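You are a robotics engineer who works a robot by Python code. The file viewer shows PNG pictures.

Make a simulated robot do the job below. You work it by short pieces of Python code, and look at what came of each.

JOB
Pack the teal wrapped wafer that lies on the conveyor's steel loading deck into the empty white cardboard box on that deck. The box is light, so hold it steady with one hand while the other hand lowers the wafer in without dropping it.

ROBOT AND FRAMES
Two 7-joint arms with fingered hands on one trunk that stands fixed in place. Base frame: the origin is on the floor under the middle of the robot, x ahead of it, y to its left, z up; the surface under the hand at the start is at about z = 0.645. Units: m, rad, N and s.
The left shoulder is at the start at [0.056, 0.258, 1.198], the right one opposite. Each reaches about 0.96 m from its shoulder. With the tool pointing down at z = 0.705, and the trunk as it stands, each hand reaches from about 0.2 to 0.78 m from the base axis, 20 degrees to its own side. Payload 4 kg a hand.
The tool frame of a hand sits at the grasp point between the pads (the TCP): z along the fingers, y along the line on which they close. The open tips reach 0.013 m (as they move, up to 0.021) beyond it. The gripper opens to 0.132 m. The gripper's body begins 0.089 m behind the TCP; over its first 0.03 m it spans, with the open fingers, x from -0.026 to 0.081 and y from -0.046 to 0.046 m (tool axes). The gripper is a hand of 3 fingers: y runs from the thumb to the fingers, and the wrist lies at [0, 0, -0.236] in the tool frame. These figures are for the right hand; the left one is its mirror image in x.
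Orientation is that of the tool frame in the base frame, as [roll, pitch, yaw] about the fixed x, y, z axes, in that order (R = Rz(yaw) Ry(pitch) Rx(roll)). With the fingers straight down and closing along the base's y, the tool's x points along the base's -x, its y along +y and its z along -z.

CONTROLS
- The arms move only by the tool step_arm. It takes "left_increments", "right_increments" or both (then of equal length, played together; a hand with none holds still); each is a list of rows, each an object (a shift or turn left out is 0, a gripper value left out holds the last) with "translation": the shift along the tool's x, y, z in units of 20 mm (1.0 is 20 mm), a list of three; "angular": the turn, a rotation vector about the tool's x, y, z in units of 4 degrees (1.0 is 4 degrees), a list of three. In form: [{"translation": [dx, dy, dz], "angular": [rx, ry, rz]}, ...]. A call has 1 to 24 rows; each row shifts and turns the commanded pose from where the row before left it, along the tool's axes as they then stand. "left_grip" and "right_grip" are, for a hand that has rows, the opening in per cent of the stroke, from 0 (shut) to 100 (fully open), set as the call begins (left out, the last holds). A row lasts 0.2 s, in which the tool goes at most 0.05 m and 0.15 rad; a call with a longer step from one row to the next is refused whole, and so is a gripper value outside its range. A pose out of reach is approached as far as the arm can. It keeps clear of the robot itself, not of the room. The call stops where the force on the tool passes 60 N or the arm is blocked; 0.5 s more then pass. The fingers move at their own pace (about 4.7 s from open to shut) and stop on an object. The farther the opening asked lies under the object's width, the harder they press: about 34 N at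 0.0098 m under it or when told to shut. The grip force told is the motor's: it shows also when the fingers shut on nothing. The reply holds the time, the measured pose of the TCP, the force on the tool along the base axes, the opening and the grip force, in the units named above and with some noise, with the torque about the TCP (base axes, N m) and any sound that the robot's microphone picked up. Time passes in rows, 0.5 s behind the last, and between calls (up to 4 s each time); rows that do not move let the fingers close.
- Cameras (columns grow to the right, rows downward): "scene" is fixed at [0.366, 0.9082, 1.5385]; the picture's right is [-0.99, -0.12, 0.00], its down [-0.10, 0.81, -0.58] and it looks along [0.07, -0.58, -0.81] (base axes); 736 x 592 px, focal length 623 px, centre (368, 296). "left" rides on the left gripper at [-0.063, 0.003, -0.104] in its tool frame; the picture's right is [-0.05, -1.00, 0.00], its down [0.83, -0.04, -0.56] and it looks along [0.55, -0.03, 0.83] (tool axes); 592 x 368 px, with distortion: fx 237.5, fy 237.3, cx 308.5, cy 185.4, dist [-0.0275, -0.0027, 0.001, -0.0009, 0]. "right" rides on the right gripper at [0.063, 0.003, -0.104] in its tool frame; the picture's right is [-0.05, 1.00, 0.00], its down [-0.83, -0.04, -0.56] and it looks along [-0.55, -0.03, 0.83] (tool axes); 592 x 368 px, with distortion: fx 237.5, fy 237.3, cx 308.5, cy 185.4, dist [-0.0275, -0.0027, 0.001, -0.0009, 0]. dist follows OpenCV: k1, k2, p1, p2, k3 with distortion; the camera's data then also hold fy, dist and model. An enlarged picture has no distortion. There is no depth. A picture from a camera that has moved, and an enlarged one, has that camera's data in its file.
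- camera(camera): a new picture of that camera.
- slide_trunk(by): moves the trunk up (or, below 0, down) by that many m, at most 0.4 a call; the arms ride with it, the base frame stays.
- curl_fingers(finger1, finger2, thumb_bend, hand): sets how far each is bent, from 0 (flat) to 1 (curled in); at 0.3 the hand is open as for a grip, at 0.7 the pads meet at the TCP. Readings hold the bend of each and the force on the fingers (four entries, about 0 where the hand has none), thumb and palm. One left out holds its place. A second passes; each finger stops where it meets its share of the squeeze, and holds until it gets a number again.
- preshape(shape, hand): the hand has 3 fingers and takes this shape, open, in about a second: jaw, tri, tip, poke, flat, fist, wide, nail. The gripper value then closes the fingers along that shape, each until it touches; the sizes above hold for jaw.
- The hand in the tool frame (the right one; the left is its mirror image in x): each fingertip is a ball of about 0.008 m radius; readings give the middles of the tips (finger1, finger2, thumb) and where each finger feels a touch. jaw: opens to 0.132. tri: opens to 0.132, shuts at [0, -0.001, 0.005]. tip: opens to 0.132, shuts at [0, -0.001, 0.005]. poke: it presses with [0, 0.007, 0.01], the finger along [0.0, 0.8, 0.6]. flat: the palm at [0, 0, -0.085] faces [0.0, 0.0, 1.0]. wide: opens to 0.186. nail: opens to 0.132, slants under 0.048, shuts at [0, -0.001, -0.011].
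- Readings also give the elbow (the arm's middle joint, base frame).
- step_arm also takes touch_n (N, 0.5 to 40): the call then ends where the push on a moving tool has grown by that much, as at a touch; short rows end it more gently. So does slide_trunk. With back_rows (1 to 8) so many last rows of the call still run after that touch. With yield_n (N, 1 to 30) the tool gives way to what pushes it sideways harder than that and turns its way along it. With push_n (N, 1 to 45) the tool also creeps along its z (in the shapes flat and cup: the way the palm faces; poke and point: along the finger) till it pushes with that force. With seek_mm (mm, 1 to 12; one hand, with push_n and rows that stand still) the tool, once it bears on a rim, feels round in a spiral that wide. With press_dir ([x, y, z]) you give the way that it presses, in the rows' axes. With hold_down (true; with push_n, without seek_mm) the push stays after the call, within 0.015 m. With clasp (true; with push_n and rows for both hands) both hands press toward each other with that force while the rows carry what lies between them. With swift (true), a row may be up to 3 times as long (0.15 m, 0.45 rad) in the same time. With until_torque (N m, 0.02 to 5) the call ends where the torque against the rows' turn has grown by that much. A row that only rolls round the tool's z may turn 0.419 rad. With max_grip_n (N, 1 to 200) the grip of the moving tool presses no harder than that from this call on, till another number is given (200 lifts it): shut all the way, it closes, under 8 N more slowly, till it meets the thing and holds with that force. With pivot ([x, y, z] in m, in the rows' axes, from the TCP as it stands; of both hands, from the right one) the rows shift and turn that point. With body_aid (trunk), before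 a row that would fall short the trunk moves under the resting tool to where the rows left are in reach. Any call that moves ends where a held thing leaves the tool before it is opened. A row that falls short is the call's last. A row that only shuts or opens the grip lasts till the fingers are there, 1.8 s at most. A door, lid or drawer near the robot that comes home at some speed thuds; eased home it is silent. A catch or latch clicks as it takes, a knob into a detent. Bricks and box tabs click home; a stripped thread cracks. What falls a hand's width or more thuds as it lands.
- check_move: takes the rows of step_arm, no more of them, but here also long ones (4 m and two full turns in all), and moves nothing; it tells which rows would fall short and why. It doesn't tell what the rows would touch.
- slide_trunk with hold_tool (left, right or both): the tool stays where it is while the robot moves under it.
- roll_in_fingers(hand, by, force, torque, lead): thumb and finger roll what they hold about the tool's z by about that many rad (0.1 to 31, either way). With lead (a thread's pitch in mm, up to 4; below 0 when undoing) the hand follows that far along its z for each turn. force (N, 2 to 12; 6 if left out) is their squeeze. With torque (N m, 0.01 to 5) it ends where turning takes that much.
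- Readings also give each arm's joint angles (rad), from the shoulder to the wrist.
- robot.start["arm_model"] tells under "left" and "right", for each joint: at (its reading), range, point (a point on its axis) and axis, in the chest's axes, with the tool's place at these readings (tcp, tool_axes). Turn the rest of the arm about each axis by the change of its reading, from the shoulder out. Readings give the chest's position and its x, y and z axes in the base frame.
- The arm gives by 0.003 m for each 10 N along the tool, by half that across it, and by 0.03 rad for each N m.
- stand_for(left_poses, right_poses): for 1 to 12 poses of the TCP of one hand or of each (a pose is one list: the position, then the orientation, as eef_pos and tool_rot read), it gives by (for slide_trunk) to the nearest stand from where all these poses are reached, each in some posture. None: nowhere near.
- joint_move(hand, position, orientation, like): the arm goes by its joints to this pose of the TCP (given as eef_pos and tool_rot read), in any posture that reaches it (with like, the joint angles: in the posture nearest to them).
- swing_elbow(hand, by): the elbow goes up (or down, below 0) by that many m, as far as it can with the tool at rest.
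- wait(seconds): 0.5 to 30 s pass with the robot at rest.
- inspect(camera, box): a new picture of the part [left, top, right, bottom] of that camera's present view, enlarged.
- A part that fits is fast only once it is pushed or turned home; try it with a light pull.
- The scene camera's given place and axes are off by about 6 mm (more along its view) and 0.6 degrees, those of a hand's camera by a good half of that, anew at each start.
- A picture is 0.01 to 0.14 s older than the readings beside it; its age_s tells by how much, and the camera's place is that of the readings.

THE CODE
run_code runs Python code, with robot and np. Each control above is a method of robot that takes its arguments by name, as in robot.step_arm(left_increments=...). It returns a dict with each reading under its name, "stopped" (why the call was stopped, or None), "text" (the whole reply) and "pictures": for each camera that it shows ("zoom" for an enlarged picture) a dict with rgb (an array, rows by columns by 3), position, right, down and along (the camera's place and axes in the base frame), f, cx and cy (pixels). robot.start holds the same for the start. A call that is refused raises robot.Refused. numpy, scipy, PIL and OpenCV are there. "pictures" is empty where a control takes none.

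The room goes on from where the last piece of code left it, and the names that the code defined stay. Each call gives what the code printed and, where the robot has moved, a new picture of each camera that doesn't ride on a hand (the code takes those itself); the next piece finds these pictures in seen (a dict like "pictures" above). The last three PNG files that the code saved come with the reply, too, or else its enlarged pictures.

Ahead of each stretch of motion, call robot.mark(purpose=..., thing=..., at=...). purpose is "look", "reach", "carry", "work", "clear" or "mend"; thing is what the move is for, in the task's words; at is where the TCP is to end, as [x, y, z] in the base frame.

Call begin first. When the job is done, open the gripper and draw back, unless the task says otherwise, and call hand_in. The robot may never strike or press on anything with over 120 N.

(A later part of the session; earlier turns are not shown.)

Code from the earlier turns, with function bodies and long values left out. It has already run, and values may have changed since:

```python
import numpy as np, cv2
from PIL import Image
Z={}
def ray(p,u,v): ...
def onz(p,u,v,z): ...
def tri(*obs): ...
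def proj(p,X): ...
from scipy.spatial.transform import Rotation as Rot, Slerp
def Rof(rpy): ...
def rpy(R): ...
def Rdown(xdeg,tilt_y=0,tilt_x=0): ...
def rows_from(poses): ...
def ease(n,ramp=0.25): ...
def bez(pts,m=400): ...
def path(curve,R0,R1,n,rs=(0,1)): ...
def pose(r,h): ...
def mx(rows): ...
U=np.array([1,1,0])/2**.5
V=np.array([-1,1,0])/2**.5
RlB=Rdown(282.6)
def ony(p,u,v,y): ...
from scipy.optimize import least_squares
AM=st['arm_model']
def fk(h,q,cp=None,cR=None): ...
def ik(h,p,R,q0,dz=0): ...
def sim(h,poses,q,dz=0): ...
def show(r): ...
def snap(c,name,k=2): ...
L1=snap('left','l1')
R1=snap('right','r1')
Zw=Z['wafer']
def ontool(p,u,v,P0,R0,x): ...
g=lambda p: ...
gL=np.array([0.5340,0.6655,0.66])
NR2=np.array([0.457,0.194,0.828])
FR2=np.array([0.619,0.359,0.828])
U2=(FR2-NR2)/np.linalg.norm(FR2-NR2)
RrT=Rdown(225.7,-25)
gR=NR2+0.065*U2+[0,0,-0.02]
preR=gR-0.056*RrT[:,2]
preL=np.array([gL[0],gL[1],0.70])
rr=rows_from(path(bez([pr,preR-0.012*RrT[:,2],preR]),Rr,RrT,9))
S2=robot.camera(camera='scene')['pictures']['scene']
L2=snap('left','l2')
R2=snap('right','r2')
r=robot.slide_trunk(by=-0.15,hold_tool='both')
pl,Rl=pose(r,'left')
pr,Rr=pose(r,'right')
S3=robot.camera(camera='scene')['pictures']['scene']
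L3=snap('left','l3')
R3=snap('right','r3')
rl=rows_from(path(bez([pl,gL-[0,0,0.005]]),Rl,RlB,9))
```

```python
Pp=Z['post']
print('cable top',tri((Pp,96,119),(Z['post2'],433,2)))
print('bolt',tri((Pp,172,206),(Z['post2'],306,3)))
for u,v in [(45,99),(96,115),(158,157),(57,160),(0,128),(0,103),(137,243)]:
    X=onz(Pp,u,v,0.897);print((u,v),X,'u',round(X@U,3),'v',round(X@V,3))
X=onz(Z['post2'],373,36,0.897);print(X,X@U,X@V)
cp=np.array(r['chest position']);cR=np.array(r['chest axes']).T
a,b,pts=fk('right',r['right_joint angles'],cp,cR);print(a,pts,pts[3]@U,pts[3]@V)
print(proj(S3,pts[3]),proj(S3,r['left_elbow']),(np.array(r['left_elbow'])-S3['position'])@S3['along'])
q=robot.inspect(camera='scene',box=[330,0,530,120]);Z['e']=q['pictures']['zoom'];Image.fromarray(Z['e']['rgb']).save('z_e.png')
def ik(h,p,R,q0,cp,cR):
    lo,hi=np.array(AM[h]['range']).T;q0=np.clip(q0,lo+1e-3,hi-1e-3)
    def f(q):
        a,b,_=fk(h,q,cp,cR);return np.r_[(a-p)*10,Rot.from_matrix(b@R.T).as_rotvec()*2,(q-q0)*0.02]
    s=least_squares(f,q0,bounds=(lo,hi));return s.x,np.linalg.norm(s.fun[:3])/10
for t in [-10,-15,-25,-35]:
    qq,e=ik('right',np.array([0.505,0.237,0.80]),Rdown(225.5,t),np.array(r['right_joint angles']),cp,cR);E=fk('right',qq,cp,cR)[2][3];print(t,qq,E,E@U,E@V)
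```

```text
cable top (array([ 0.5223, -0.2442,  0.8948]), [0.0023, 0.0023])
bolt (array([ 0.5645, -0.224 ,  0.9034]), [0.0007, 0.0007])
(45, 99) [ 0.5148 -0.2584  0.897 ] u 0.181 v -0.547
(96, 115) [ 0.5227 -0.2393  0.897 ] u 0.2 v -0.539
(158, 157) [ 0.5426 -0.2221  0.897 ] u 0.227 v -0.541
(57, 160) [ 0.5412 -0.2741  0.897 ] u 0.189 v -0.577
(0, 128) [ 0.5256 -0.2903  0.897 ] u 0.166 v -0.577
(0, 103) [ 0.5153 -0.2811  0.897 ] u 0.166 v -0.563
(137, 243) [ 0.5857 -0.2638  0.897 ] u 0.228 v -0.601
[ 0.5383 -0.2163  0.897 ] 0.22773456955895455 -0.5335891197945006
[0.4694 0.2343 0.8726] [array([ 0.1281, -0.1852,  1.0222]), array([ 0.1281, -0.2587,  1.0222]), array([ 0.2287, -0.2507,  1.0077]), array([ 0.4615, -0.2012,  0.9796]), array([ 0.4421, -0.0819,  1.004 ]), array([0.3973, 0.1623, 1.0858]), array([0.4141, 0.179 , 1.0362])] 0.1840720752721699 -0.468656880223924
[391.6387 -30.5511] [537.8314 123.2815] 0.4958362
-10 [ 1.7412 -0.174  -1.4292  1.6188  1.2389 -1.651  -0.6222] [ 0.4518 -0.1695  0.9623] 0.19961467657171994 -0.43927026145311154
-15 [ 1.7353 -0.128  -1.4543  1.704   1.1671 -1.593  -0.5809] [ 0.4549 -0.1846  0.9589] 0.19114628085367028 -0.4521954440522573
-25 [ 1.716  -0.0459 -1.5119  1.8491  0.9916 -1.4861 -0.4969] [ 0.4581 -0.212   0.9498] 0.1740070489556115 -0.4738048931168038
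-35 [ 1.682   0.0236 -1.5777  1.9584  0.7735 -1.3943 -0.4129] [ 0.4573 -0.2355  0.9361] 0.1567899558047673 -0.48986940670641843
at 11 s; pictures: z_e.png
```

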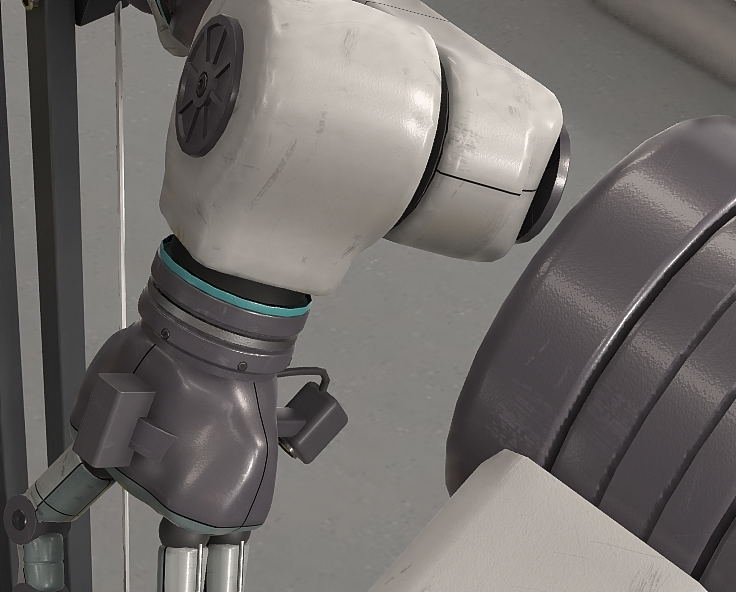

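```python
def go(rl=None,rr=None,**kw):
    a={}
    if rl:a['left_increments']=rl
    if rr:a['right_increments']=rr
    t=robot.check_move(**a)['text']
    assert t.startswith('every row is in reach'),t
    r=robot.step_arm(**a,**kw);show(r)
    print([l for l in r['text'].split('\n') if not l.startswith(('left','right','time','trunk','chest'))])
    return r
gL=np.array([0.5355,0.666,0.66]);gR=np.array([0.509,0.2376,0.798]);RrT=Rdown(225.5,-12)
rl=rows_from(path(bez([pl,[gL[0],gL[1],0.73],[gL[0],gL[1],0.68]]),Rl,RlB,9))
pathR=path(bez([pr,[0.499,0.2265,0.868],[0.505,0.2325,0.852],gR]),Rr,RrT,9,(0,0.7))
print([(round(p@V,3),round(p[2],3)) for p,_ in pathR])
robot.mark(purpose='reach',thing='empty white cardboard box (right hand) and teal wrapped wafer (left hand)',at=gR.tolist())
r=go(rl,rows_from(pathR))
pl,Rl=pose(r,'left');pr,Rr=pose(r,'right')
S4=robot.camera(camera='scene')['pictures']['scene'];L4=snap('left','l4');R4=snap('right','r4')
```

```text
[(np.float64(-0.166), np.float64(0.869)), (np.float64(-0.17), np.float64(0.869)), (np.float64(-0.179), np.float64(0.866)), (np.float64(-0.187), np.float64(0.859)), (np.float64(-0.19), np.float64(0.848)), (np.float64(-0.192), np.float64(0.836)), (np.float64(-0.192), np.float64(0.824)), (np.float64(-0.192), np.float64(0.812)), (np.float64(-0.192), np.float64(0.802)), (np.float64(-0.192), np.float64(0.798))]
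stopped None t 13.8
left eef_pos=[0.5357, 0.6676, 0.6779] tool_rot=[-3.14, 0.001, -1.351] ft_force=[0.4, -0.7, 0.3] finger_gap=0.0741 grip_force=0.1 finger forces=[0.0, 0.2, 0.0, 0.1, 0.0, 0.1] fingertips=[[-0.0119, 0.0451, 0.0052], [0.0121, 0.0452, 0.0051], [-0.0002, -0.0477, 0.0042]] joint angles=[-0.305, 2.288, -0.499, 1.384, -0.319, 0.761, -0.487] elbow=[0.2826, 0.5257, 1.1667]
right eef_pos=[0.5091, 0.236, 0.7968] tool_rot=[3.141, 0.202, -2.345] ft_force=[-0.4, -0.1, 0.1] finger_gap=0.0403 grip_force=0.0 finger forces=[0.0, 0.0, 0.0, 0.0, 0.0, 0.0] fingertips=[[0.0122, 0.0285, 0.0044], [-0.0119, 0.0282, 0.0048], [-0.0003, -0.0285, 0.0038]] joint angles=[1.749, -0.145, -1.435, 1.669, 1.22, -1.634, -0.602] elbow=[0.4532, -0.1762, 0.9625]
chest [0.097, 0.003, 1.0322]
[]
at 14 s; pictures: scene, l4.png, r4.png
```

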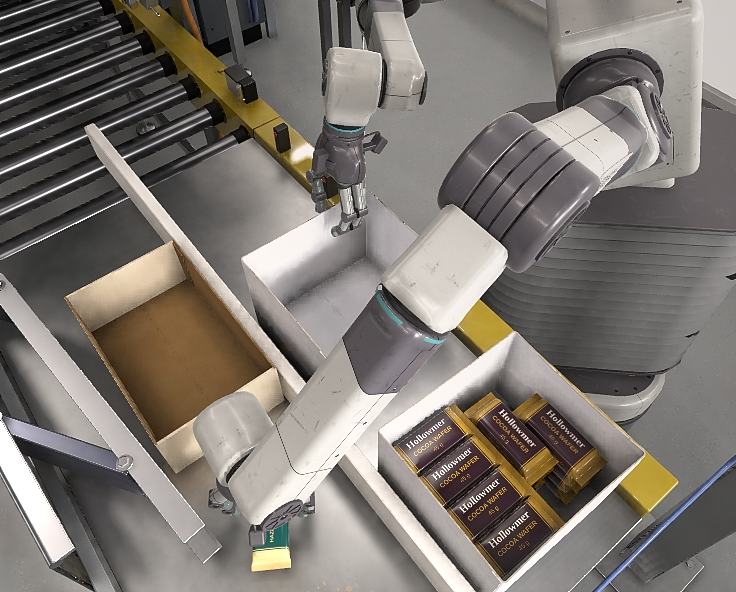

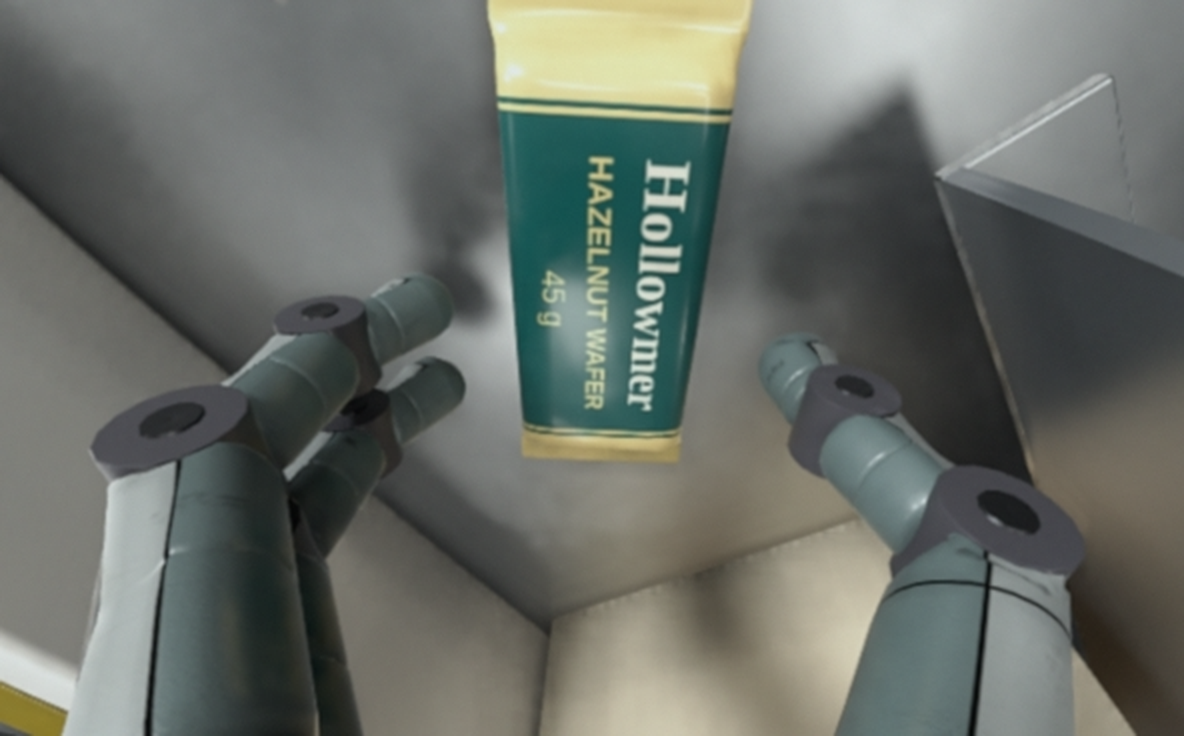

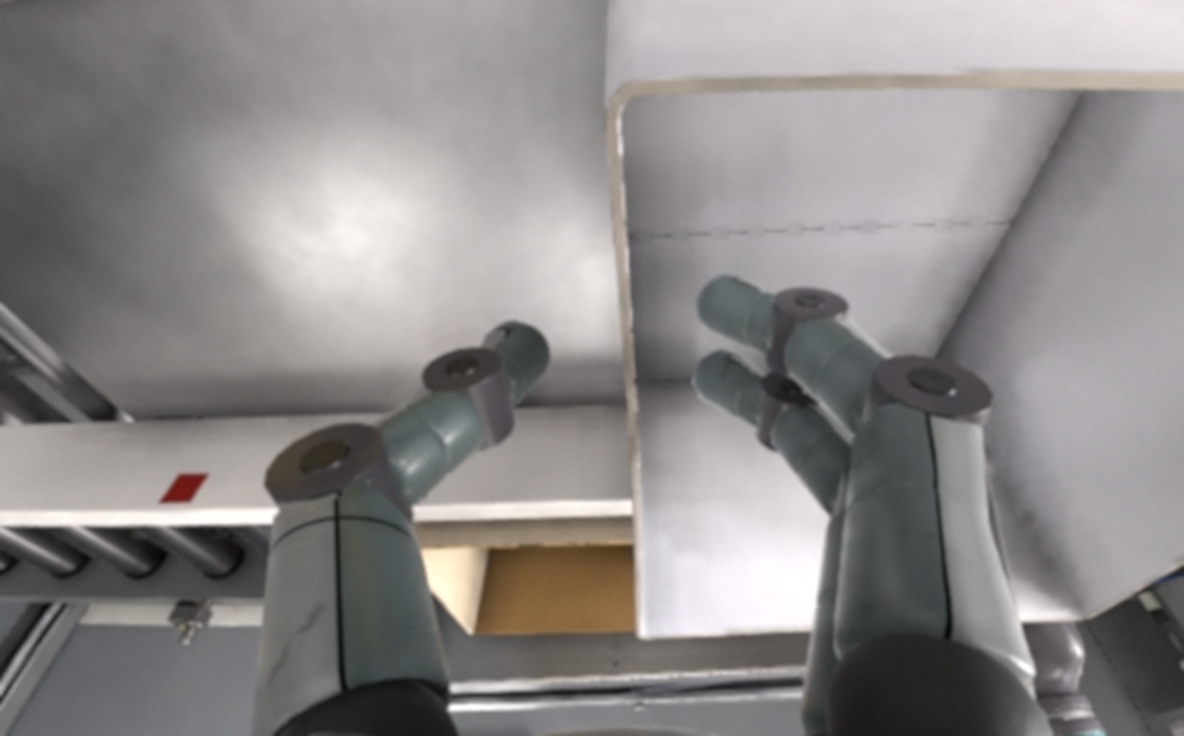

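```python
ew=np.array([0.976,0.218,0]);el=np.array([-0.218,0.976,0])
def projN(p,X):
    q=X-p['position'];z=q@p['along'];x=q@p['right']/z;y=q@p['down']/z
    if 'dist' in p:
        k1,k2,p1,p2,k3=p['dist'];r2=x*x+y*y;s=1+k1*r2+k2*r2*r2
        x,y=x*s+2*p1*x*y+p2*(r2+2*x*x),y*s+p1*(r2+2*y*y)+2*p2*x*y
    return (p['cx']+p['f']*x).astype(np.float32),(p['cy']+p.get('fy',p['f'])*y).astype(np.float32)
def rect(p,z,c=(0.532,0.678),hw=0.018,hl=0.04,s=0.0004):
    a,b=np.meshgrid(np.arange(-hw,hw,s),np.arange(-hl,hl,s))
    X=np.array([c[0],c[1],z])+a[...,None]*ew+b[...,None]*el
    im=cv2.remap(p['rgb'][...,0].astype(np.float32),*projN(p,X),cv2.INTER_LINEAR);return cv2.GaussianBlur(im,(0,0),2)
for nm,A_,B_ in [('L3L4',L3,L4),('L1L4',L1,L4),('L2L4',L2,L4),('SL4',Zw,L4)]:
    out=[]
    for z in [0.655,0.66,0.665,0.67,0.675]:
        a,b=rect(A_,z),rect(B_,z);w=np.eye(2,3,dtype=np.float32)
        sh,_=cv2.phaseCorrelate(a,b);w[:,2]=sh
        try:
            cc,w=cv2.findTransformECC(a,b,w,cv2.MOTION_AFFINE,(3,200,1e-6))
            out.append((z,round(cc,2),round(float(w[0,0]),3),round(float(w[1,1]),3),np.round(np.array(sh)*0.4,1).tolist()))
        except Exception as e: out.append((z,'x'))
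    print(nm,out)
print('brown foot',tri((L1,581/2,443/2),(L3,568/2,510/2),(L4,551/2,630/2)))
print('spot',tri((L1,477/2,56/2),(L3,409/2,15/2),(Zw,612,486)))
print('rim NR',tri((R1,298/2,69/2),(R3,507/2,87/2),(R4,606/2,82/2)),'FR',tri((R1,514/2,448/2),(R3,590/2,451/2),(R4,638/2,639/2)))
print('floor FL',tri((R1,795/2,246/2),(R3,853/2,251/2),(R4,932/2,368/2)))
print('seam end',tri((R1,838/2,104/2),(R3,916/2,116/2),(R4,1012/2,220/2)))
```

```text
L3L4 [(0.655, 0.88, 1.066, 1.093, [-0.8, -6.2]), (0.66, 0.78, 1.028, 0.953, [2.3, -2.2]), (0.665, 0.85, 1.018, 1.059, [0.2, 0.5]), (0.67, 0.79, 0.991, 0.952, [0.8, 0.7]), (0.675, 0.81, 0.983, 1.023, [0.1, 1.2])]
L1L4 [(0.655, 0.82, 1.107, 1.128, [0.3, -0.3]), (0.66, 0.82, 1.079, 1.103, [0.4, -0.4]), (0.665, 0.83, 1.045, 1.074, [0.2, -0.3]), (0.67, 0.81, 1.014, 1.046, [0.7, -0.5]), (0.675, 0.79, 0.991, 1.026, [0.6, -0.1])]
L2L4 [(0.655, 0.88, 1.055, 1.083, [-0.0, -0.0]), (0.66, 0.81, 1.021, 0.963, [0.3, -0.2]), (0.665, 0.86, 1.007, 1.051, [-0.0, -0.8]), (0.67, 0.84, 0.992, 1.028, [-0.7, -1.3]), (0.675, 0.82, 0.981, 1.014, [-0.4, -0.3])]
SL4 [(0.655, 0.77, 1.199, 1.206, [0.1, -1.3]), (0.66, 'x'), (0.665, 0.78, 1.114, 1.13, [0.3, 0.3]), (0.67, 0.77, 1.062, 1.088, [0.0, 0.1]), (0.675, 'x')]
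brown foot (array([0.5491, 0.5001, 0.6631]), [0.0007, 0.0008, 0.0009])
spot (array([0.4437, 0.7203, 0.6516]), [0.0008, 0.0012, 0.0018])
rim NR (array([0.4636, 0.1926, 0.8137]), [0.0003, 0.0011, 0.0014]) FR (array([0.6274, 0.3582, 0.8196]), [0.0005, 0.0008, 0.0007])
floor FL (array([0.471 , 0.513 , 0.6496]), [0.0008, 0.0004, 0.0007])
seam end (array([0.3907, 0.4254, 0.6498]), [0.0007, 0.0005, 0.0007])
at 14 s; pictures: none, as the robot has not moved
```

```python
still=lambda n:[{'translation':[0,0,0],'angular':[0,0,0]} for _ in range(n)]
tgt=np.array([pl[0],pl[1],0.663])
d=Rl.T@(tgt-pl)
rl=[{'translation':(d*f/0.02).tolist()} for f in [0.25,0.25,0.2,0.12,0.1,0.08]]
robot.mark(purpose='reach',thing='teal wrapped wafer (left hand), holding the white box steady (right hand)',at=tgt.tolist())
r=go(rl,still(6),right_grip=0,max_grip_n=8,touch_n=4)
if r['stopped'] is None and r['left_ft_force'][2]<3:
    r=go(still(6),left_grip=0,max_grip_n=8)
pl,Rl=pose(r,'left');pr,Rr=pose(r,'right')
S5=robot.camera(camera='scene')['pictures']['scene'];L5=snap('left','l5');R5=snap('right','r5')
```

```text
stopped None t 15.5
left eef_pos=[0.5359, 0.6649, 0.6637] tool_rot=[-3.14, 0.001, -1.353] ft_force=[-0.2, -0.5, 0.3] finger_gap=0.0741 grip_force=0.0 finger forces=[0.0, 0.0, 0.0, 0.0, 0.0, 0.0] fingertips=[[-0.0119, 0.0451, 0.0052], [0.0121, 0.0452, 0.0051], [-0.0002, -0.0477, 0.0042]] joint angles=[-0.346, 2.272, -0.475, 1.372, -0.319, 0.74, -0.487] elbow=[0.2866, 0.5265, 1.1585]
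right eef_pos=[0.5092, 0.236, 0.7968] tool_rot=[3.141, 0.205, -2.346] ft_force=[0.1, 0.1, -0.7] finger_gap=0.0049 grip_force=0.0 finger forces=[0.2, 0.2, 0.0, 0.1, 0.1, 0.1] fingertips=[[0.012, 0.0114, 0.0045], [-0.012, 0.0114, 0.0045], [-0.0001, -0.0101, 0.0037]] joint angles=[1.749, -0.145, -1.435, 1.669, 1.22, -1.634, -0.602] elbow=[0.4569, -0.1776, 0.9623]
chest [0.0971, 0.0031, 1.0322]
[]
stopped None t 18.1
left eef_pos=[0.5359, 0.6649, 0.6638] tool_rot=[-3.138, 0.001, -1.353] ft_force=[-0.7, 0.1, 0.8] finger_gap=0.0457 grip_force=7.4 finger forces=[3.5, 3.5, 0.1, 0.0, 7.3, 0.0] fingertips=[[-0.0121, 0.031, 0.0046], [0.0125, 0.0309, 0.005], [-0.0002, -0.032, 0.0047]] joint angles=[-0.346, 2.272, -0.475, 1.372, -0.319, 0.74, -0.487] elbow=[0.2863, 0.5243, 1.1594]
right eef_pos=[0.5092, 0.236, 0.7967] tool_rot=[3.141, 0.205, -2.346] ft_force=[-0.5, -0.1, 0.0] finger_gap=0.0003 grip_force=7.5 finger forces=[3.1, 2.9, 0.1, 0.1, 6.0, 0.0] fingertips=[[0.0113, 0.0073, 0.0049], [-0.0117, 0.0079, 0.0055], [0.0006, -0.0078, 0.0035]] joint angles=[1.747, -0.145, -1.436, 1.669, 1.22, -1.634, -0.602] elbow=[0.4562, -0.1772, 0.9585]
chest [0.097, 0.003, 1.0322]
[]
at 18 s; pictures: scene, l5.png, r5.png
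```

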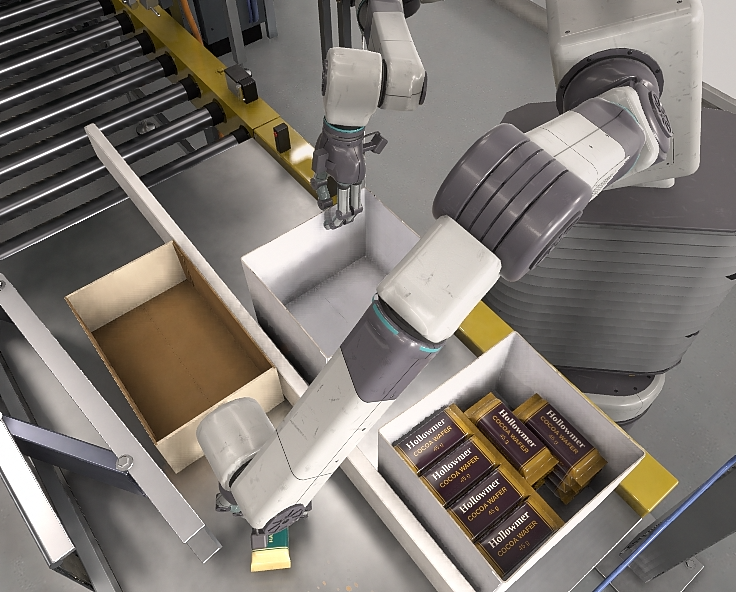

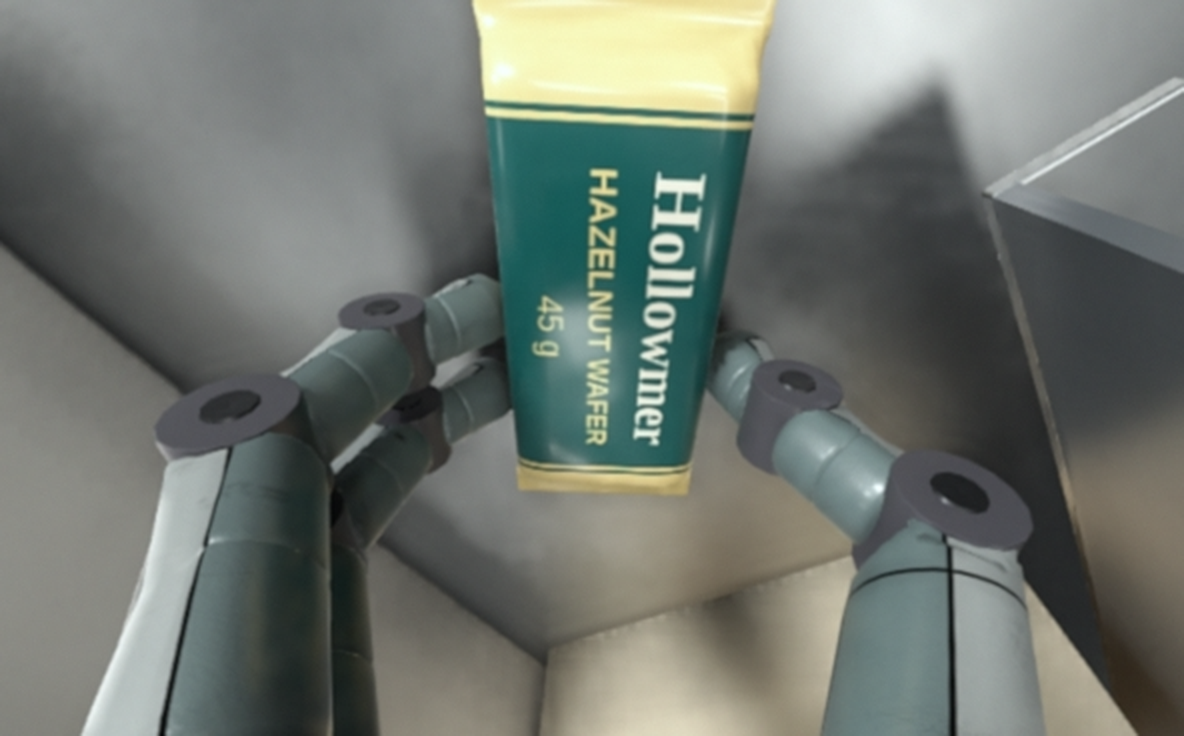

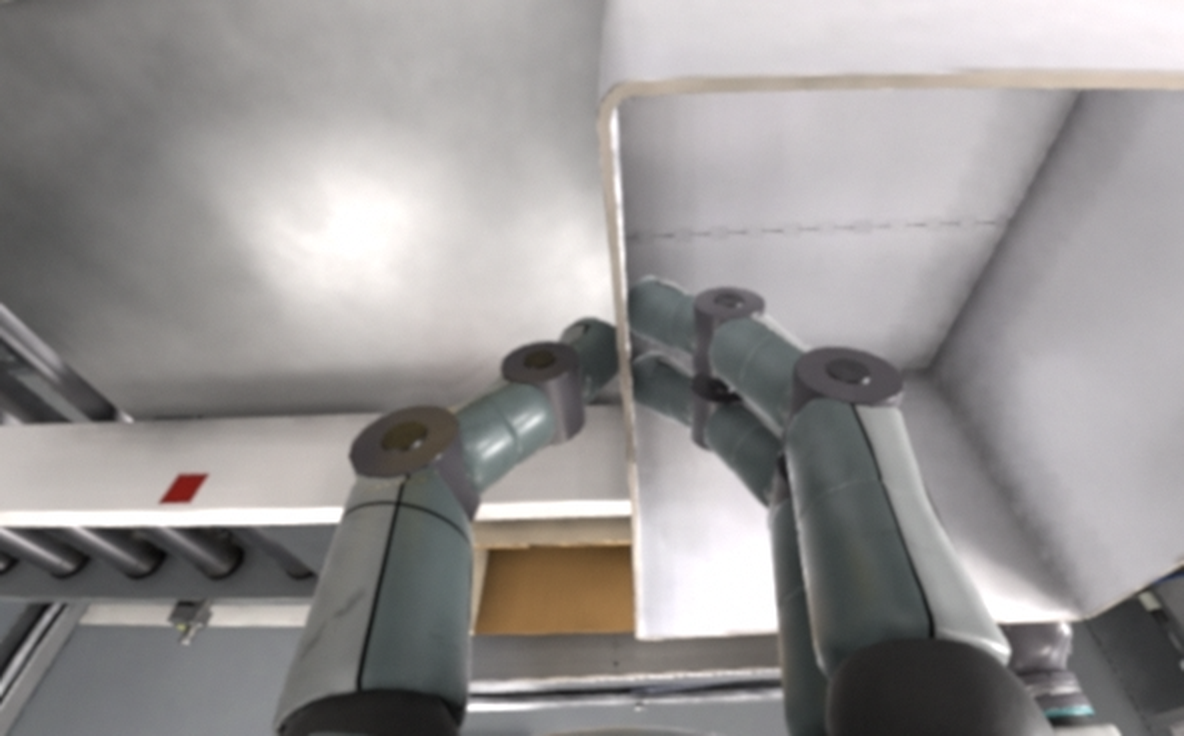

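```python
RlP=Rdown(273);plc=np.array([0.472,0.360,0.666])
hov=np.array([plc[0],plc[1],0.835])
curve=np.vstack([bez([pl,[pl[0]-0.002,pl[1]-0.002,0.76]],50),bez([[pl[0]-0.002,pl[1]-0.002,0.76],[pl[0]-0.004,pl[1]-0.004,0.90],[0.52,0.62,0.91],[0.48,0.40,0.91],[plc[0],plc[1],0.92],hov])[1:]])
pathL=path(curve,Rl,RlP,22,(0.3,0.85))
print(np.array([p for p,_ in pathL]).round(3).tolist())
rl=rows_from(pathL);print(mx(rl))
t=robot.check_move(left_increments=rows_from(pathL[::2]+[(np.r_[plc[:2],z],RlP) for z in np.linspace(0.82,0.655,12)]))['text'];print(t)
assert t.startswith('every')
assert all(p[2]>0.862 for p,_ in pathL if 0.40<p[1]<0.59)
robot.mark(purpose='carry',thing='teal wrapped wafer',at=plc.tolist())
r=go(rl)
pl,Rl=pose(r,'left');pr,Rr=pose(r,'right')
S6=snap('scene','s6');L6=snap('left','l6');R6=snap('right','r6')
```

```text
[[0.536, 0.665, 0.664], [0.536, 0.665, 0.669], [0.536, 0.665, 0.681], [0.535, 0.664, 0.701], [0.535, 0.664, 0.726], [0.534, 0.663, 0.754], [0.533, 0.662, 0.783], [0.532, 0.658, 0.812], [0.53, 0.649, 0.84], [0.526, 0.631, 0.864], [0.52, 0.607, 0.88], [0.515, 0.58, 0.891], [0.509, 0.552, 0.897], [0.503, 0.524, 0.902], [0.498, 0.495, 0.904], [0.492, 0.466, 0.905], [0.487, 0.437, 0.903], [0.481, 0.408, 0.899], [0.476, 0.382, 0.889], [0.473, 0.366, 0.871], [0.472, 0.361, 0.852], [0.472, 0.36, 0.84], [0.472, 0.36, 0.835]]
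(np.float64(0.029532548636666163), np.float64(0.016639753786495064))
every row is in reach
left fingertips at the last pose, as now bent (base frame): [[0.442, 0.372, 0.65], [0.443, 0.348, 0.65], [0.505, 0.363, 0.651]]
stopped None t 23.0
left eef_pos=[0.4739, 0.3615, 0.8353] tool_rot=[3.135, -0.003, -1.514] ft_force=[0.2, 0.0, 0.4] finger_gap=0.0456 grip_force=8.0 finger forces=[3.5, 3.5, 0.0, 0.0, 6.9, 0.0] fingertips=[[-0.0121, 0.031, 0.0046], [0.0125, 0.0309, 0.005], [-0.0002, -0.032, 0.0047]] joint angles=[0.318, 2.304, -0.145, 2.124, -0.981, 1.065, 0.419] elbow=[0.1728, 0.5114, 1.2391]
right eef_pos=[0.5088, 0.2358, 0.7968] tool_rot=[-3.141, 0.204, -2.345] ft_force=[0.1, 0.4, -1.0] finger_gap=0.0003 grip_force=8.1 finger forces=[3.2, 3.1, 0.0, 0.0, 6.2, 0.0] fingertips=[[0.0113, 0.0073, 0.0049], [-0.0117, 0.0079, 0.0055], [0.0006, -0.0078, 0.0035]] joint angles=[1.749, -0.145, -1.435, 1.669, 1.22, -1.634, -0.602] elbow=[0.4547, -0.1785, 0.9603]
chest [0.0966, 0.0027, 1.0316]
[]
at 23 s; pictures: scene, s6.png, l6.png, r6.png
```

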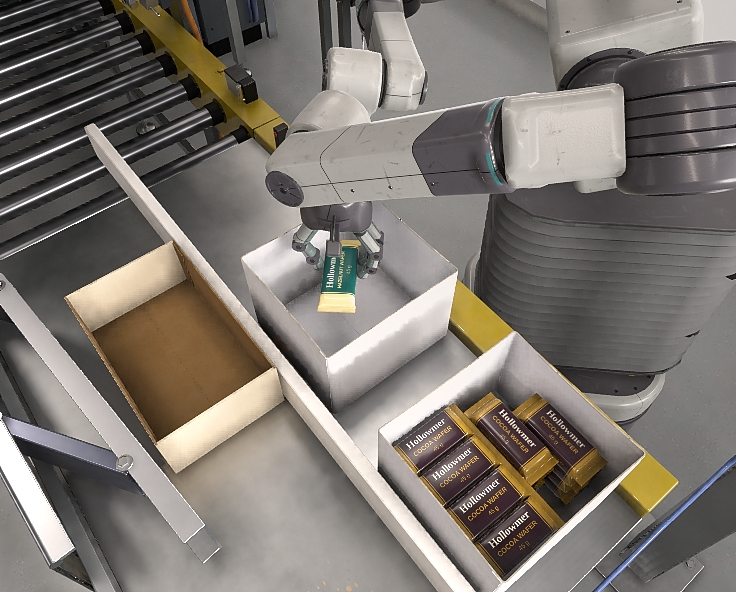

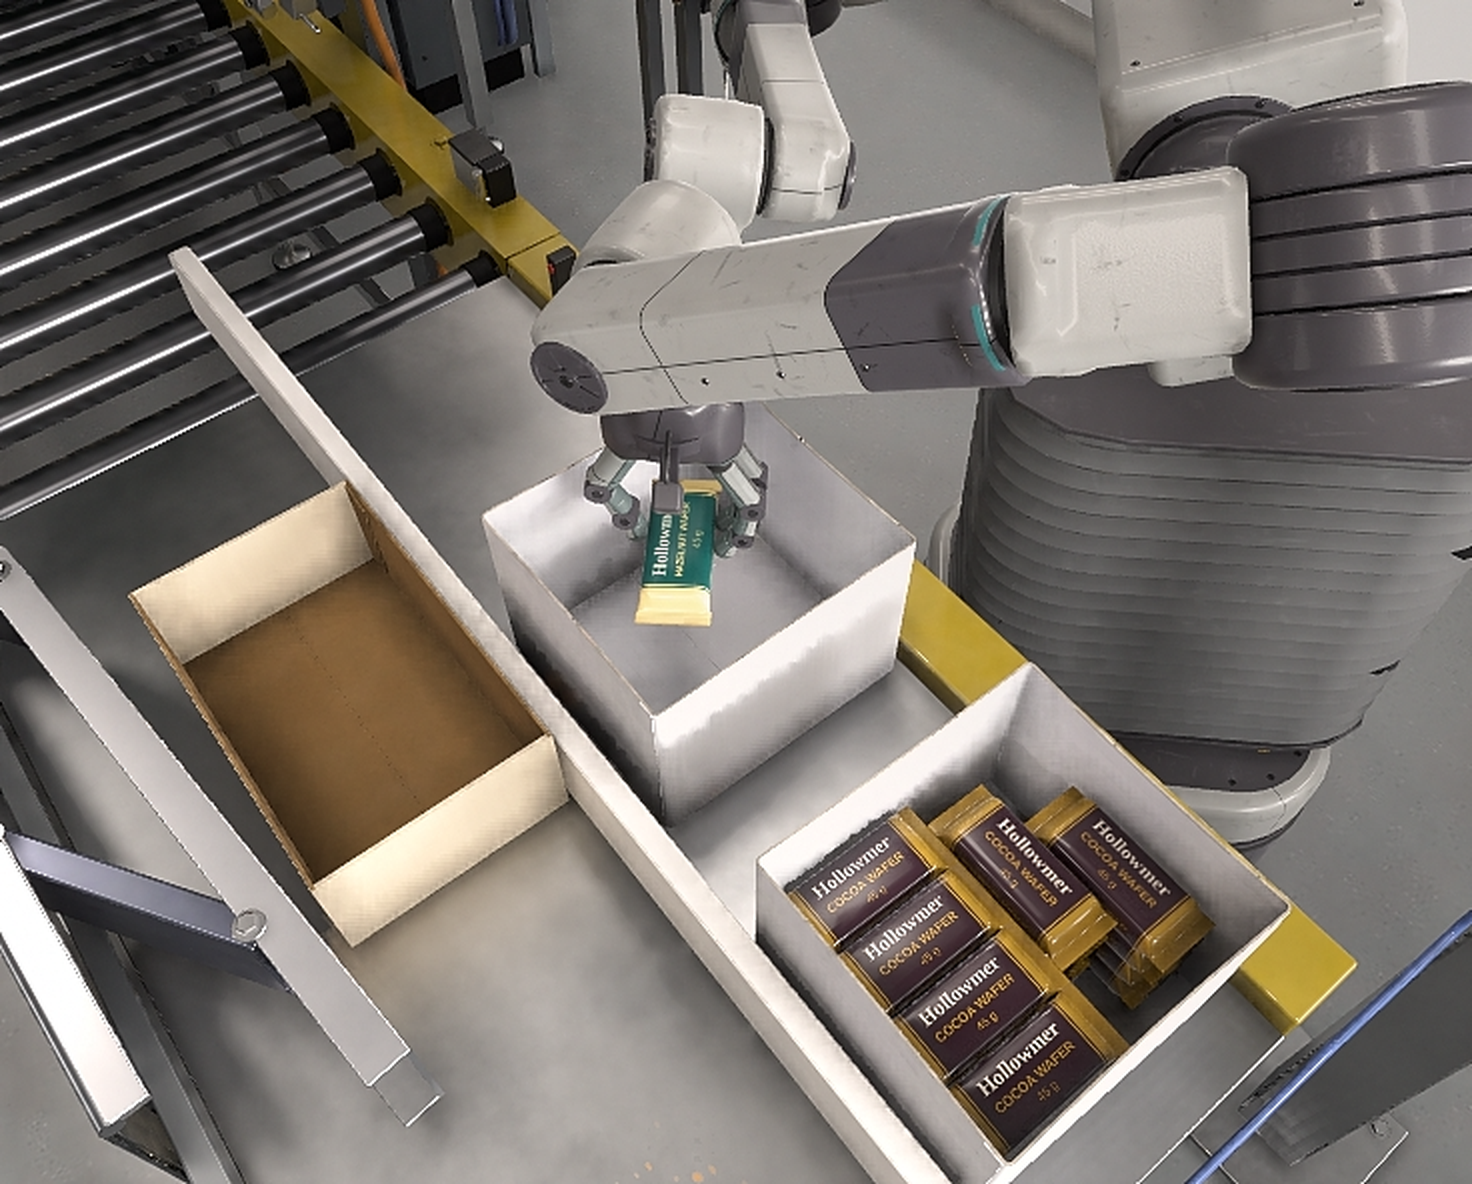

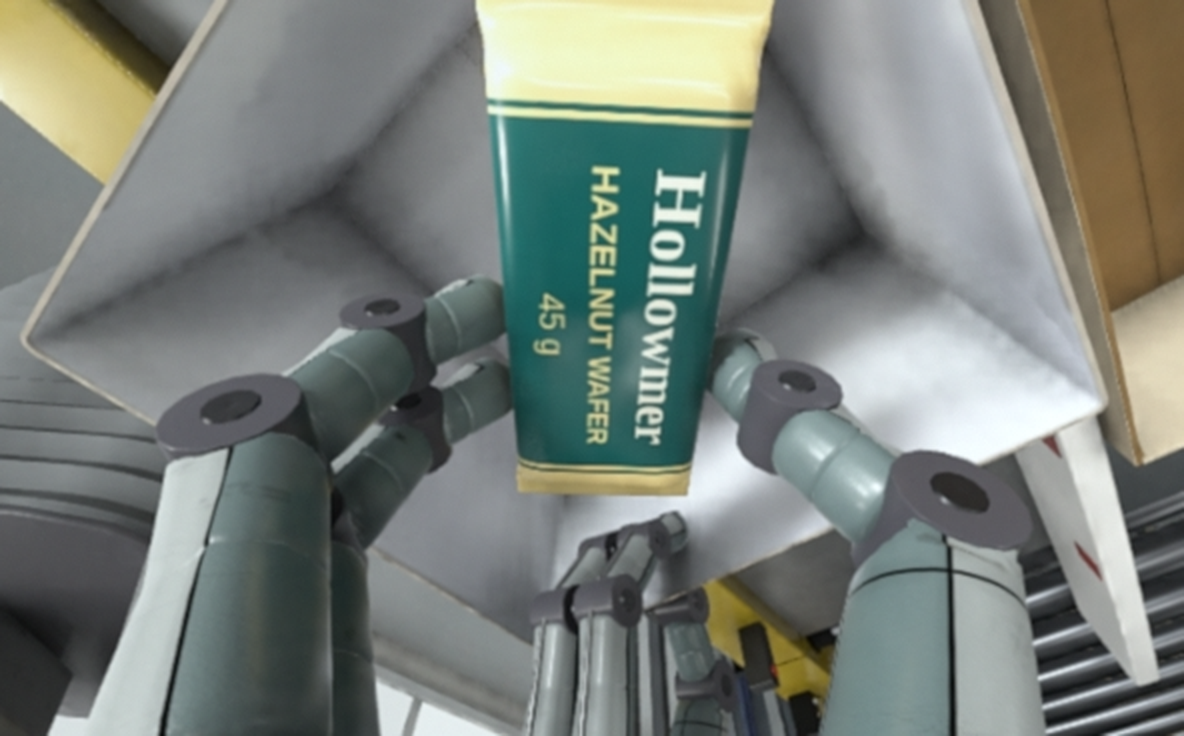

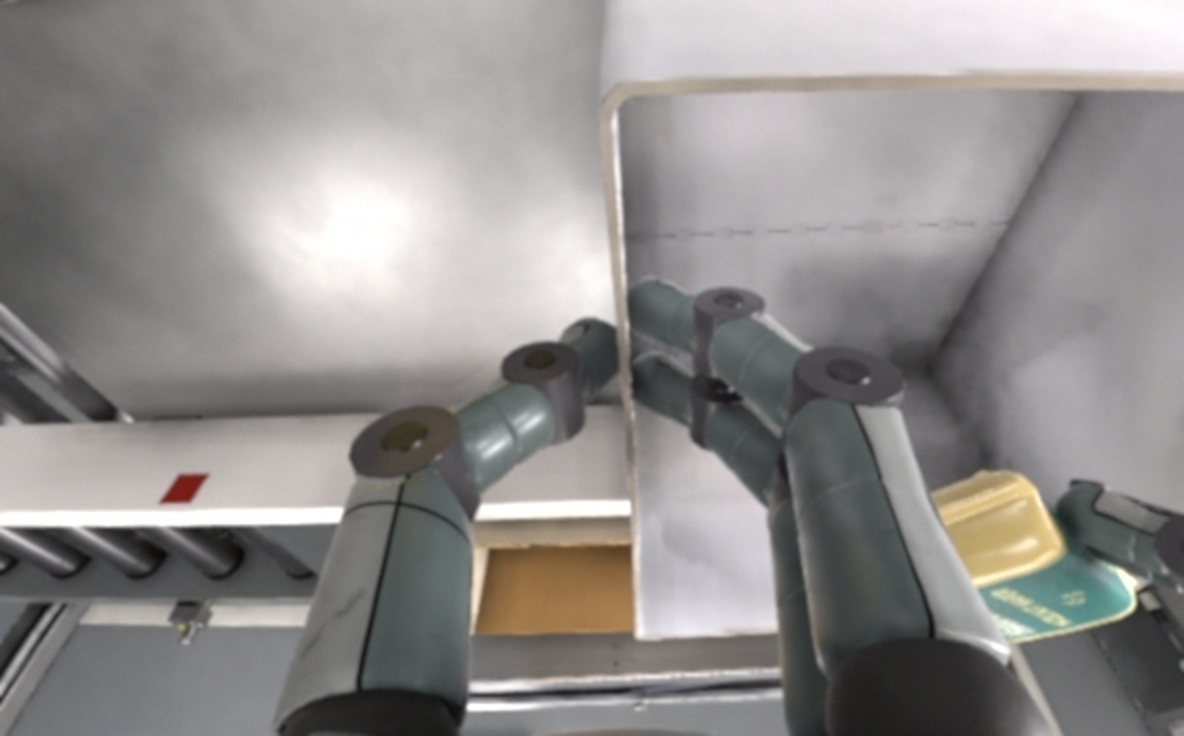

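```python
robot.mark(purpose='carry',thing='teal wrapped wafer',at=plc.tolist())
r=go(rows_from(path(bez([pl,[0.473,0.361,0.678]]),Rl,RlP,12)))
assert r['stopped'] is None
pl,Rl=pose(r,'left')
r=go([{'translation':(Rl.T@np.array([0,0,-s])/0.02).tolist()} for s in [0.003,0.002,0.002]+[0.001]*9],touch_n=2.5)
pl,Rl=pose(r,'left');pr,Rr=pose(r,'right')
L7=snap('left','l7');R7=snap('right','r7')
```

```text
stopped None t 25.9
left eef_pos=[0.4731, 0.3611, 0.6785] tool_rot=[-3.141, -0.003, -1.522] ft_force=[0.3, -0.4, -0.2] finger_gap=0.0456 grip_force=7.4 finger forces=[3.5, 3.5, 0.1, 0.1, 6.8, 0.0] fingertips=[[-0.0121, 0.031, 0.0046], [0.0125, 0.0309, 0.005], [-0.0002, -0.032, 0.0047]] joint angles=[-0.162, 2.295, -0.077, 2.079, -1.211, 0.7, 0.567] elbow=[0.2663, 0.5139, 1.1948]
right eef_pos=[0.5088, 0.2358, 0.7968] tool_rot=[-3.141, 0.204, -2.345] ft_force=[-0.2, 0.0, 0.2] finger_gap=0.0003 grip_force=7.8 finger forces=[3.0, 3.0, 0.1, 0.0, 6.3, 0.0] fingertips=[[0.0113, 0.0073, 0.0049], [-0.0117, 0.0079, 0.0055], [0.0006, -0.0078, 0.0035]] joint angles=[1.749, -0.145, -1.435, 1.669, 1.22, -1.634, -0.602] elbow=[0.4547, -0.1785, 0.9603]
chest [0.0968, 0.0027, 1.0316]
[]
stopped stopped in row 10 (left hand): the force on the tool changed by as much as was asked; the commanded pose now lies on the row's line, as far along as the tool got t 28.4
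left eef_pos=[0.4728, 0.3606, 0.6681] tool_rot=[-3.141, -0.003, -1.522] ft_force=[-0.3, 0.8, 1.2] finger_gap=0.0456 grip_force=8.1 finger forces=[3.9, 3.7, 0.1, 0.0, 7.5, 0.1] fingertips=[[-0.0121, 0.031, 0.0046], [0.0125, 0.0309, 0.005], [-0.0004, -0.0307, 0.0037]] joint angles=[-0.204, 2.3, -0.063, 2.066, -1.223, 0.675, 0.579] elbow=[0.2775, 0.5121, 1.1921]
right eef_pos=[0.5089, 0.2357, 0.7966] tool_rot=[-3.141, 0.205, -2.347] ft_force=[0.8, -0.3, -0.2] finger_gap=0.0003 grip_force=8.0 finger forces=[3.0, 3.0, 0.0, 0.0, 6.3, 0.0] fingertips=[[0.0113, 0.0073, 0.0049], [-0.0117, 0.0079, 0.0055], [0.0006, -0.0078, 0.0035]] joint angles=[1.749, -0.145, -1.436, 1.667, 1.22, -1.634, -0.602] elbow=[0.4547, -0.1785, 0.9603]
chest [0.0968, 0.0026, 1.0316]
["stopped in row 10 (left hand): the force on the tool changed by as much as was asked; the commanded pose now lies on the row's line, as far along as the tool got"]
at 28 s; pictures: scene, l7.png, r7.png
```

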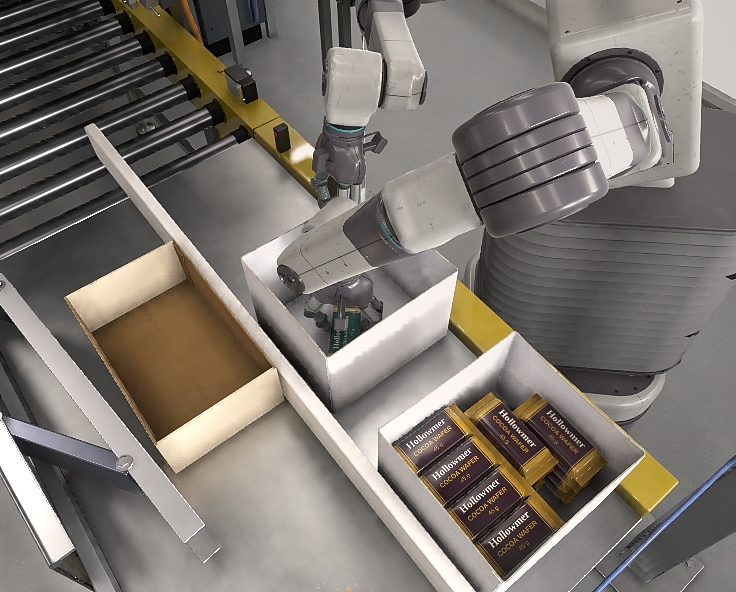

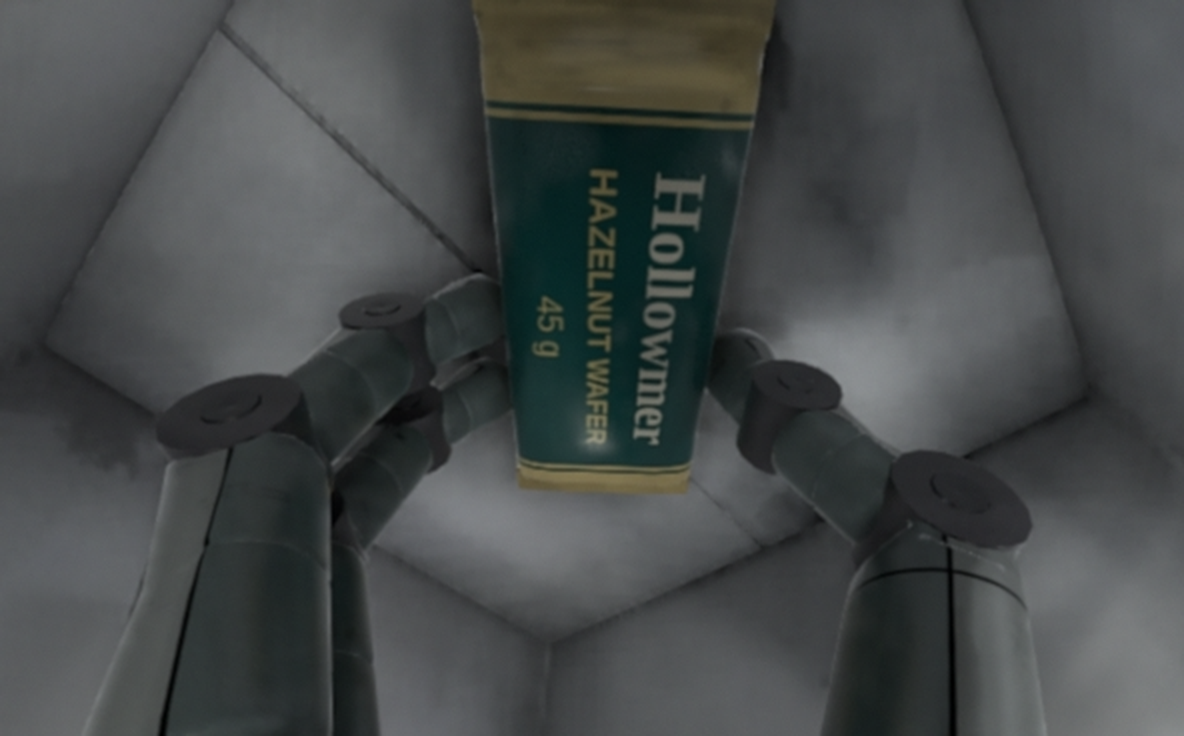

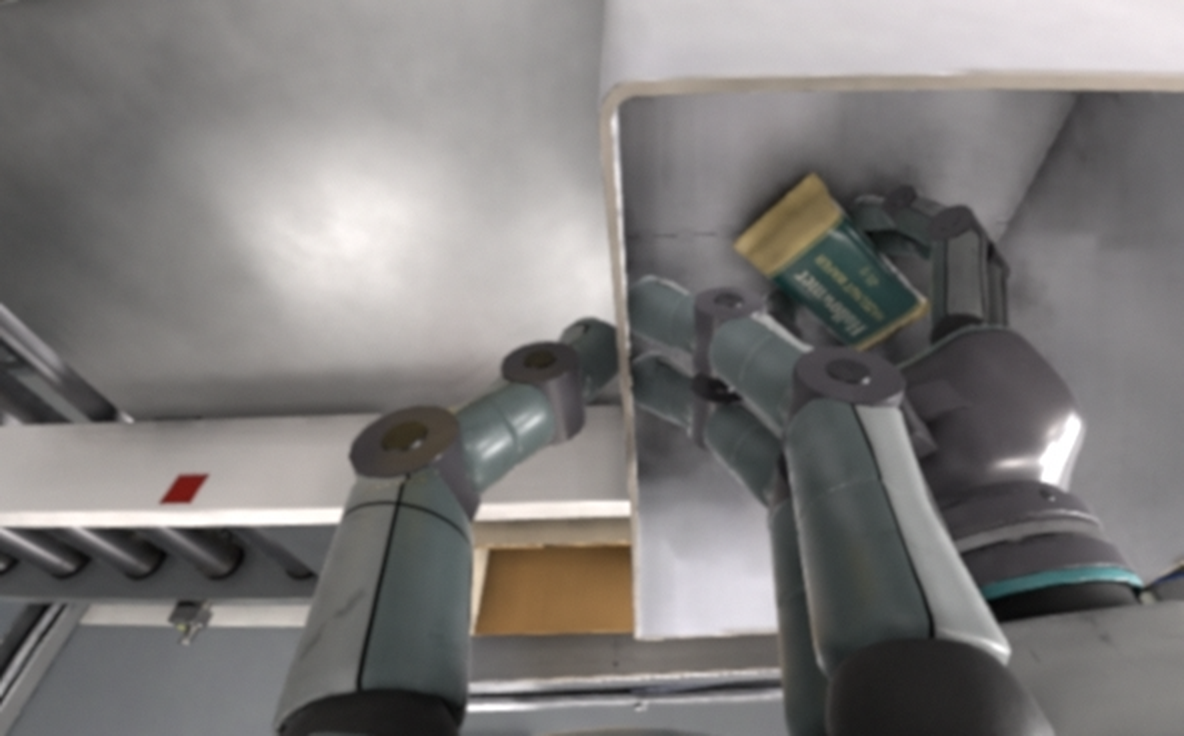

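```python
outL=np.array([0.46,0.44,0.96])
robot.mark(purpose='clear',thing='teal wrapped wafer',at=outL.tolist())
r=go(still(3),left_grip=56)
assert r['left_finger_gap']>0.06 and max(r['left_finger forces'])<0.6
pl,Rl=pose(r,'left')
curve=np.vstack([bez([pl,[pl[0],pl[1],0.84]],50),bez([[pl[0],pl[1],0.84],[pl[0],pl[1],0.93],outL])[1:]])
r=go(rows_from(path(curve,Rl,RlP,14)))
pl,Rl=pose(r,'left');pr,Rr=pose(r,'right')
L8=snap('left','l8');R8=snap('right','r8')
cp=np.array(r['chest position']);cR=np.array(r['chest axes']).T
for p,t in [([0.50,0.227,0.86],-12),([0.485,0.235,0.93],-12),([0.485,0.25,0.93],-12),([0.47,0.235,0.94],-12)]:
    qq,e=ik('right',np.array(p),Rdown(225.5,t),np.array(r['right_joint angles']),cp,cR);E=fk('right',qq,cp,cR)[2][3];print(p,t,qq,E,E@U,E@V)
```

```text
stopped None t 30.1
left eef_pos=[0.4728, 0.3605, 0.6678] tool_rot=[-3.141, -0.003, -1.522] ft_force=[0.0, -0.3, 0.2] finger_gap=0.0735 grip_force=0.0 finger forces=[0.0, 0.1, 0.0, 0.0, 0.0, 0.1] fingertips=[[-0.0128, 0.0451, 0.0066], [0.0119, 0.0457, 0.0054], [-0.0001, -0.0459, 0.0039]] joint angles=[-0.206, 2.3, -0.063, 2.066, -1.223, 0.675, 0.579] elbow=[0.2781, 0.5103, 1.1906]
right eef_pos=[0.5089, 0.2357, 0.7967] tool_rot=[-3.141, 0.205, -2.347] ft_force=[0.5, 0.8, 0.2] finger_gap=0.0003 grip_force=8.0 finger forces=[3.1, 3.0, 0.0, 0.0, 6.1, 0.0] fingertips=[[0.0113, 0.0073, 0.0049], [-0.0117, 0.0079, 0.0055], [0.0006, -0.0078, 0.0035]] joint angles=[1.749, -0.145, -1.436, 1.669, 1.22, -1.634, -0.602] elbow=[0.4547, -0.1785, 0.9603]
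chest [0.0969, 0.0027, 1.0316]
[]
stopped None t 33.3
left eef_pos=[0.4599, 0.4385, 0.961] tool_rot=[3.141, 0.001, -1.52] ft_force=[-0.1, 0.8, 0.8] finger_gap=0.0735 grip_force=0.1 finger forces=[0.1, 0.1, 0.0, 0.1, 0.0, 0.0] fingertips=[[-0.0128, 0.0451, 0.0066], [0.0119, 0.0457, 0.0054], [-0.0001, -0.0459, 0.0039]] joint angles=[0.684, 2.292, -0.278, 1.955, -0.901, 1.426, 0.166] elbow=[0.0905, 0.5193, 1.2328]
right eef_pos=[0.5089, 0.2358, 0.7966] tool_rot=[3.141, 0.205, -2.347] ft_force=[-0.7, -0.5, 0.3] finger_gap=0.0003 grip_force=7.7 finger forces=[3.2, 3.1, 0.0, 0.0, 6.0, 0.1] fingertips=[[0.0113, 0.0073, 0.0049], [-0.0117, 0.0079, 0.0055], [0.0006, -0.0078, 0.0035]] joint angles=[1.749, -0.145, -1.435, 1.669, 1.22, -1.634, -0.604] elbow=[0.4547, -0.1785, 0.9603]
chest [0.0966, 0.0029, 1.0312]
[]
[0.5, 0.227, 0.86] -12 [ 1.8177 -0.147  -1.3349  1.6976  1.297  -1.7233 -0.5854] [ 0.46   -0.1776  0.9851] 0.1996415494538079 -0.4508636532892654
[0.485, 0.235, 0.93] -12 [ 1.9146 -0.2094 -1.2227  1.6526  1.3843 -1.8172 -0.5637] [ 0.4564 -0.1581  1.0207] 0.21091564757591943 -0.4344828450263488
[0.485, 0.25, 0.93] -12 [ 1.9238 -0.2519 -1.2281  1.5968  1.3752 -1.8078 -0.5752] [ 0.4518 -0.1443  1.0236] 0.21746530540467254 -0.42147543538228455
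[0.47, 0.235, 0.94] -12 [ 1.9255 -0.2188 -1.2049  1.6785  1.4016 -1.8387 -0.5273] [ 0.4554 -0.1552  1.0247] 0.212284588602779 -0.4317878752061982
at 33 s; pictures: scene, l8.png, r8.png
```

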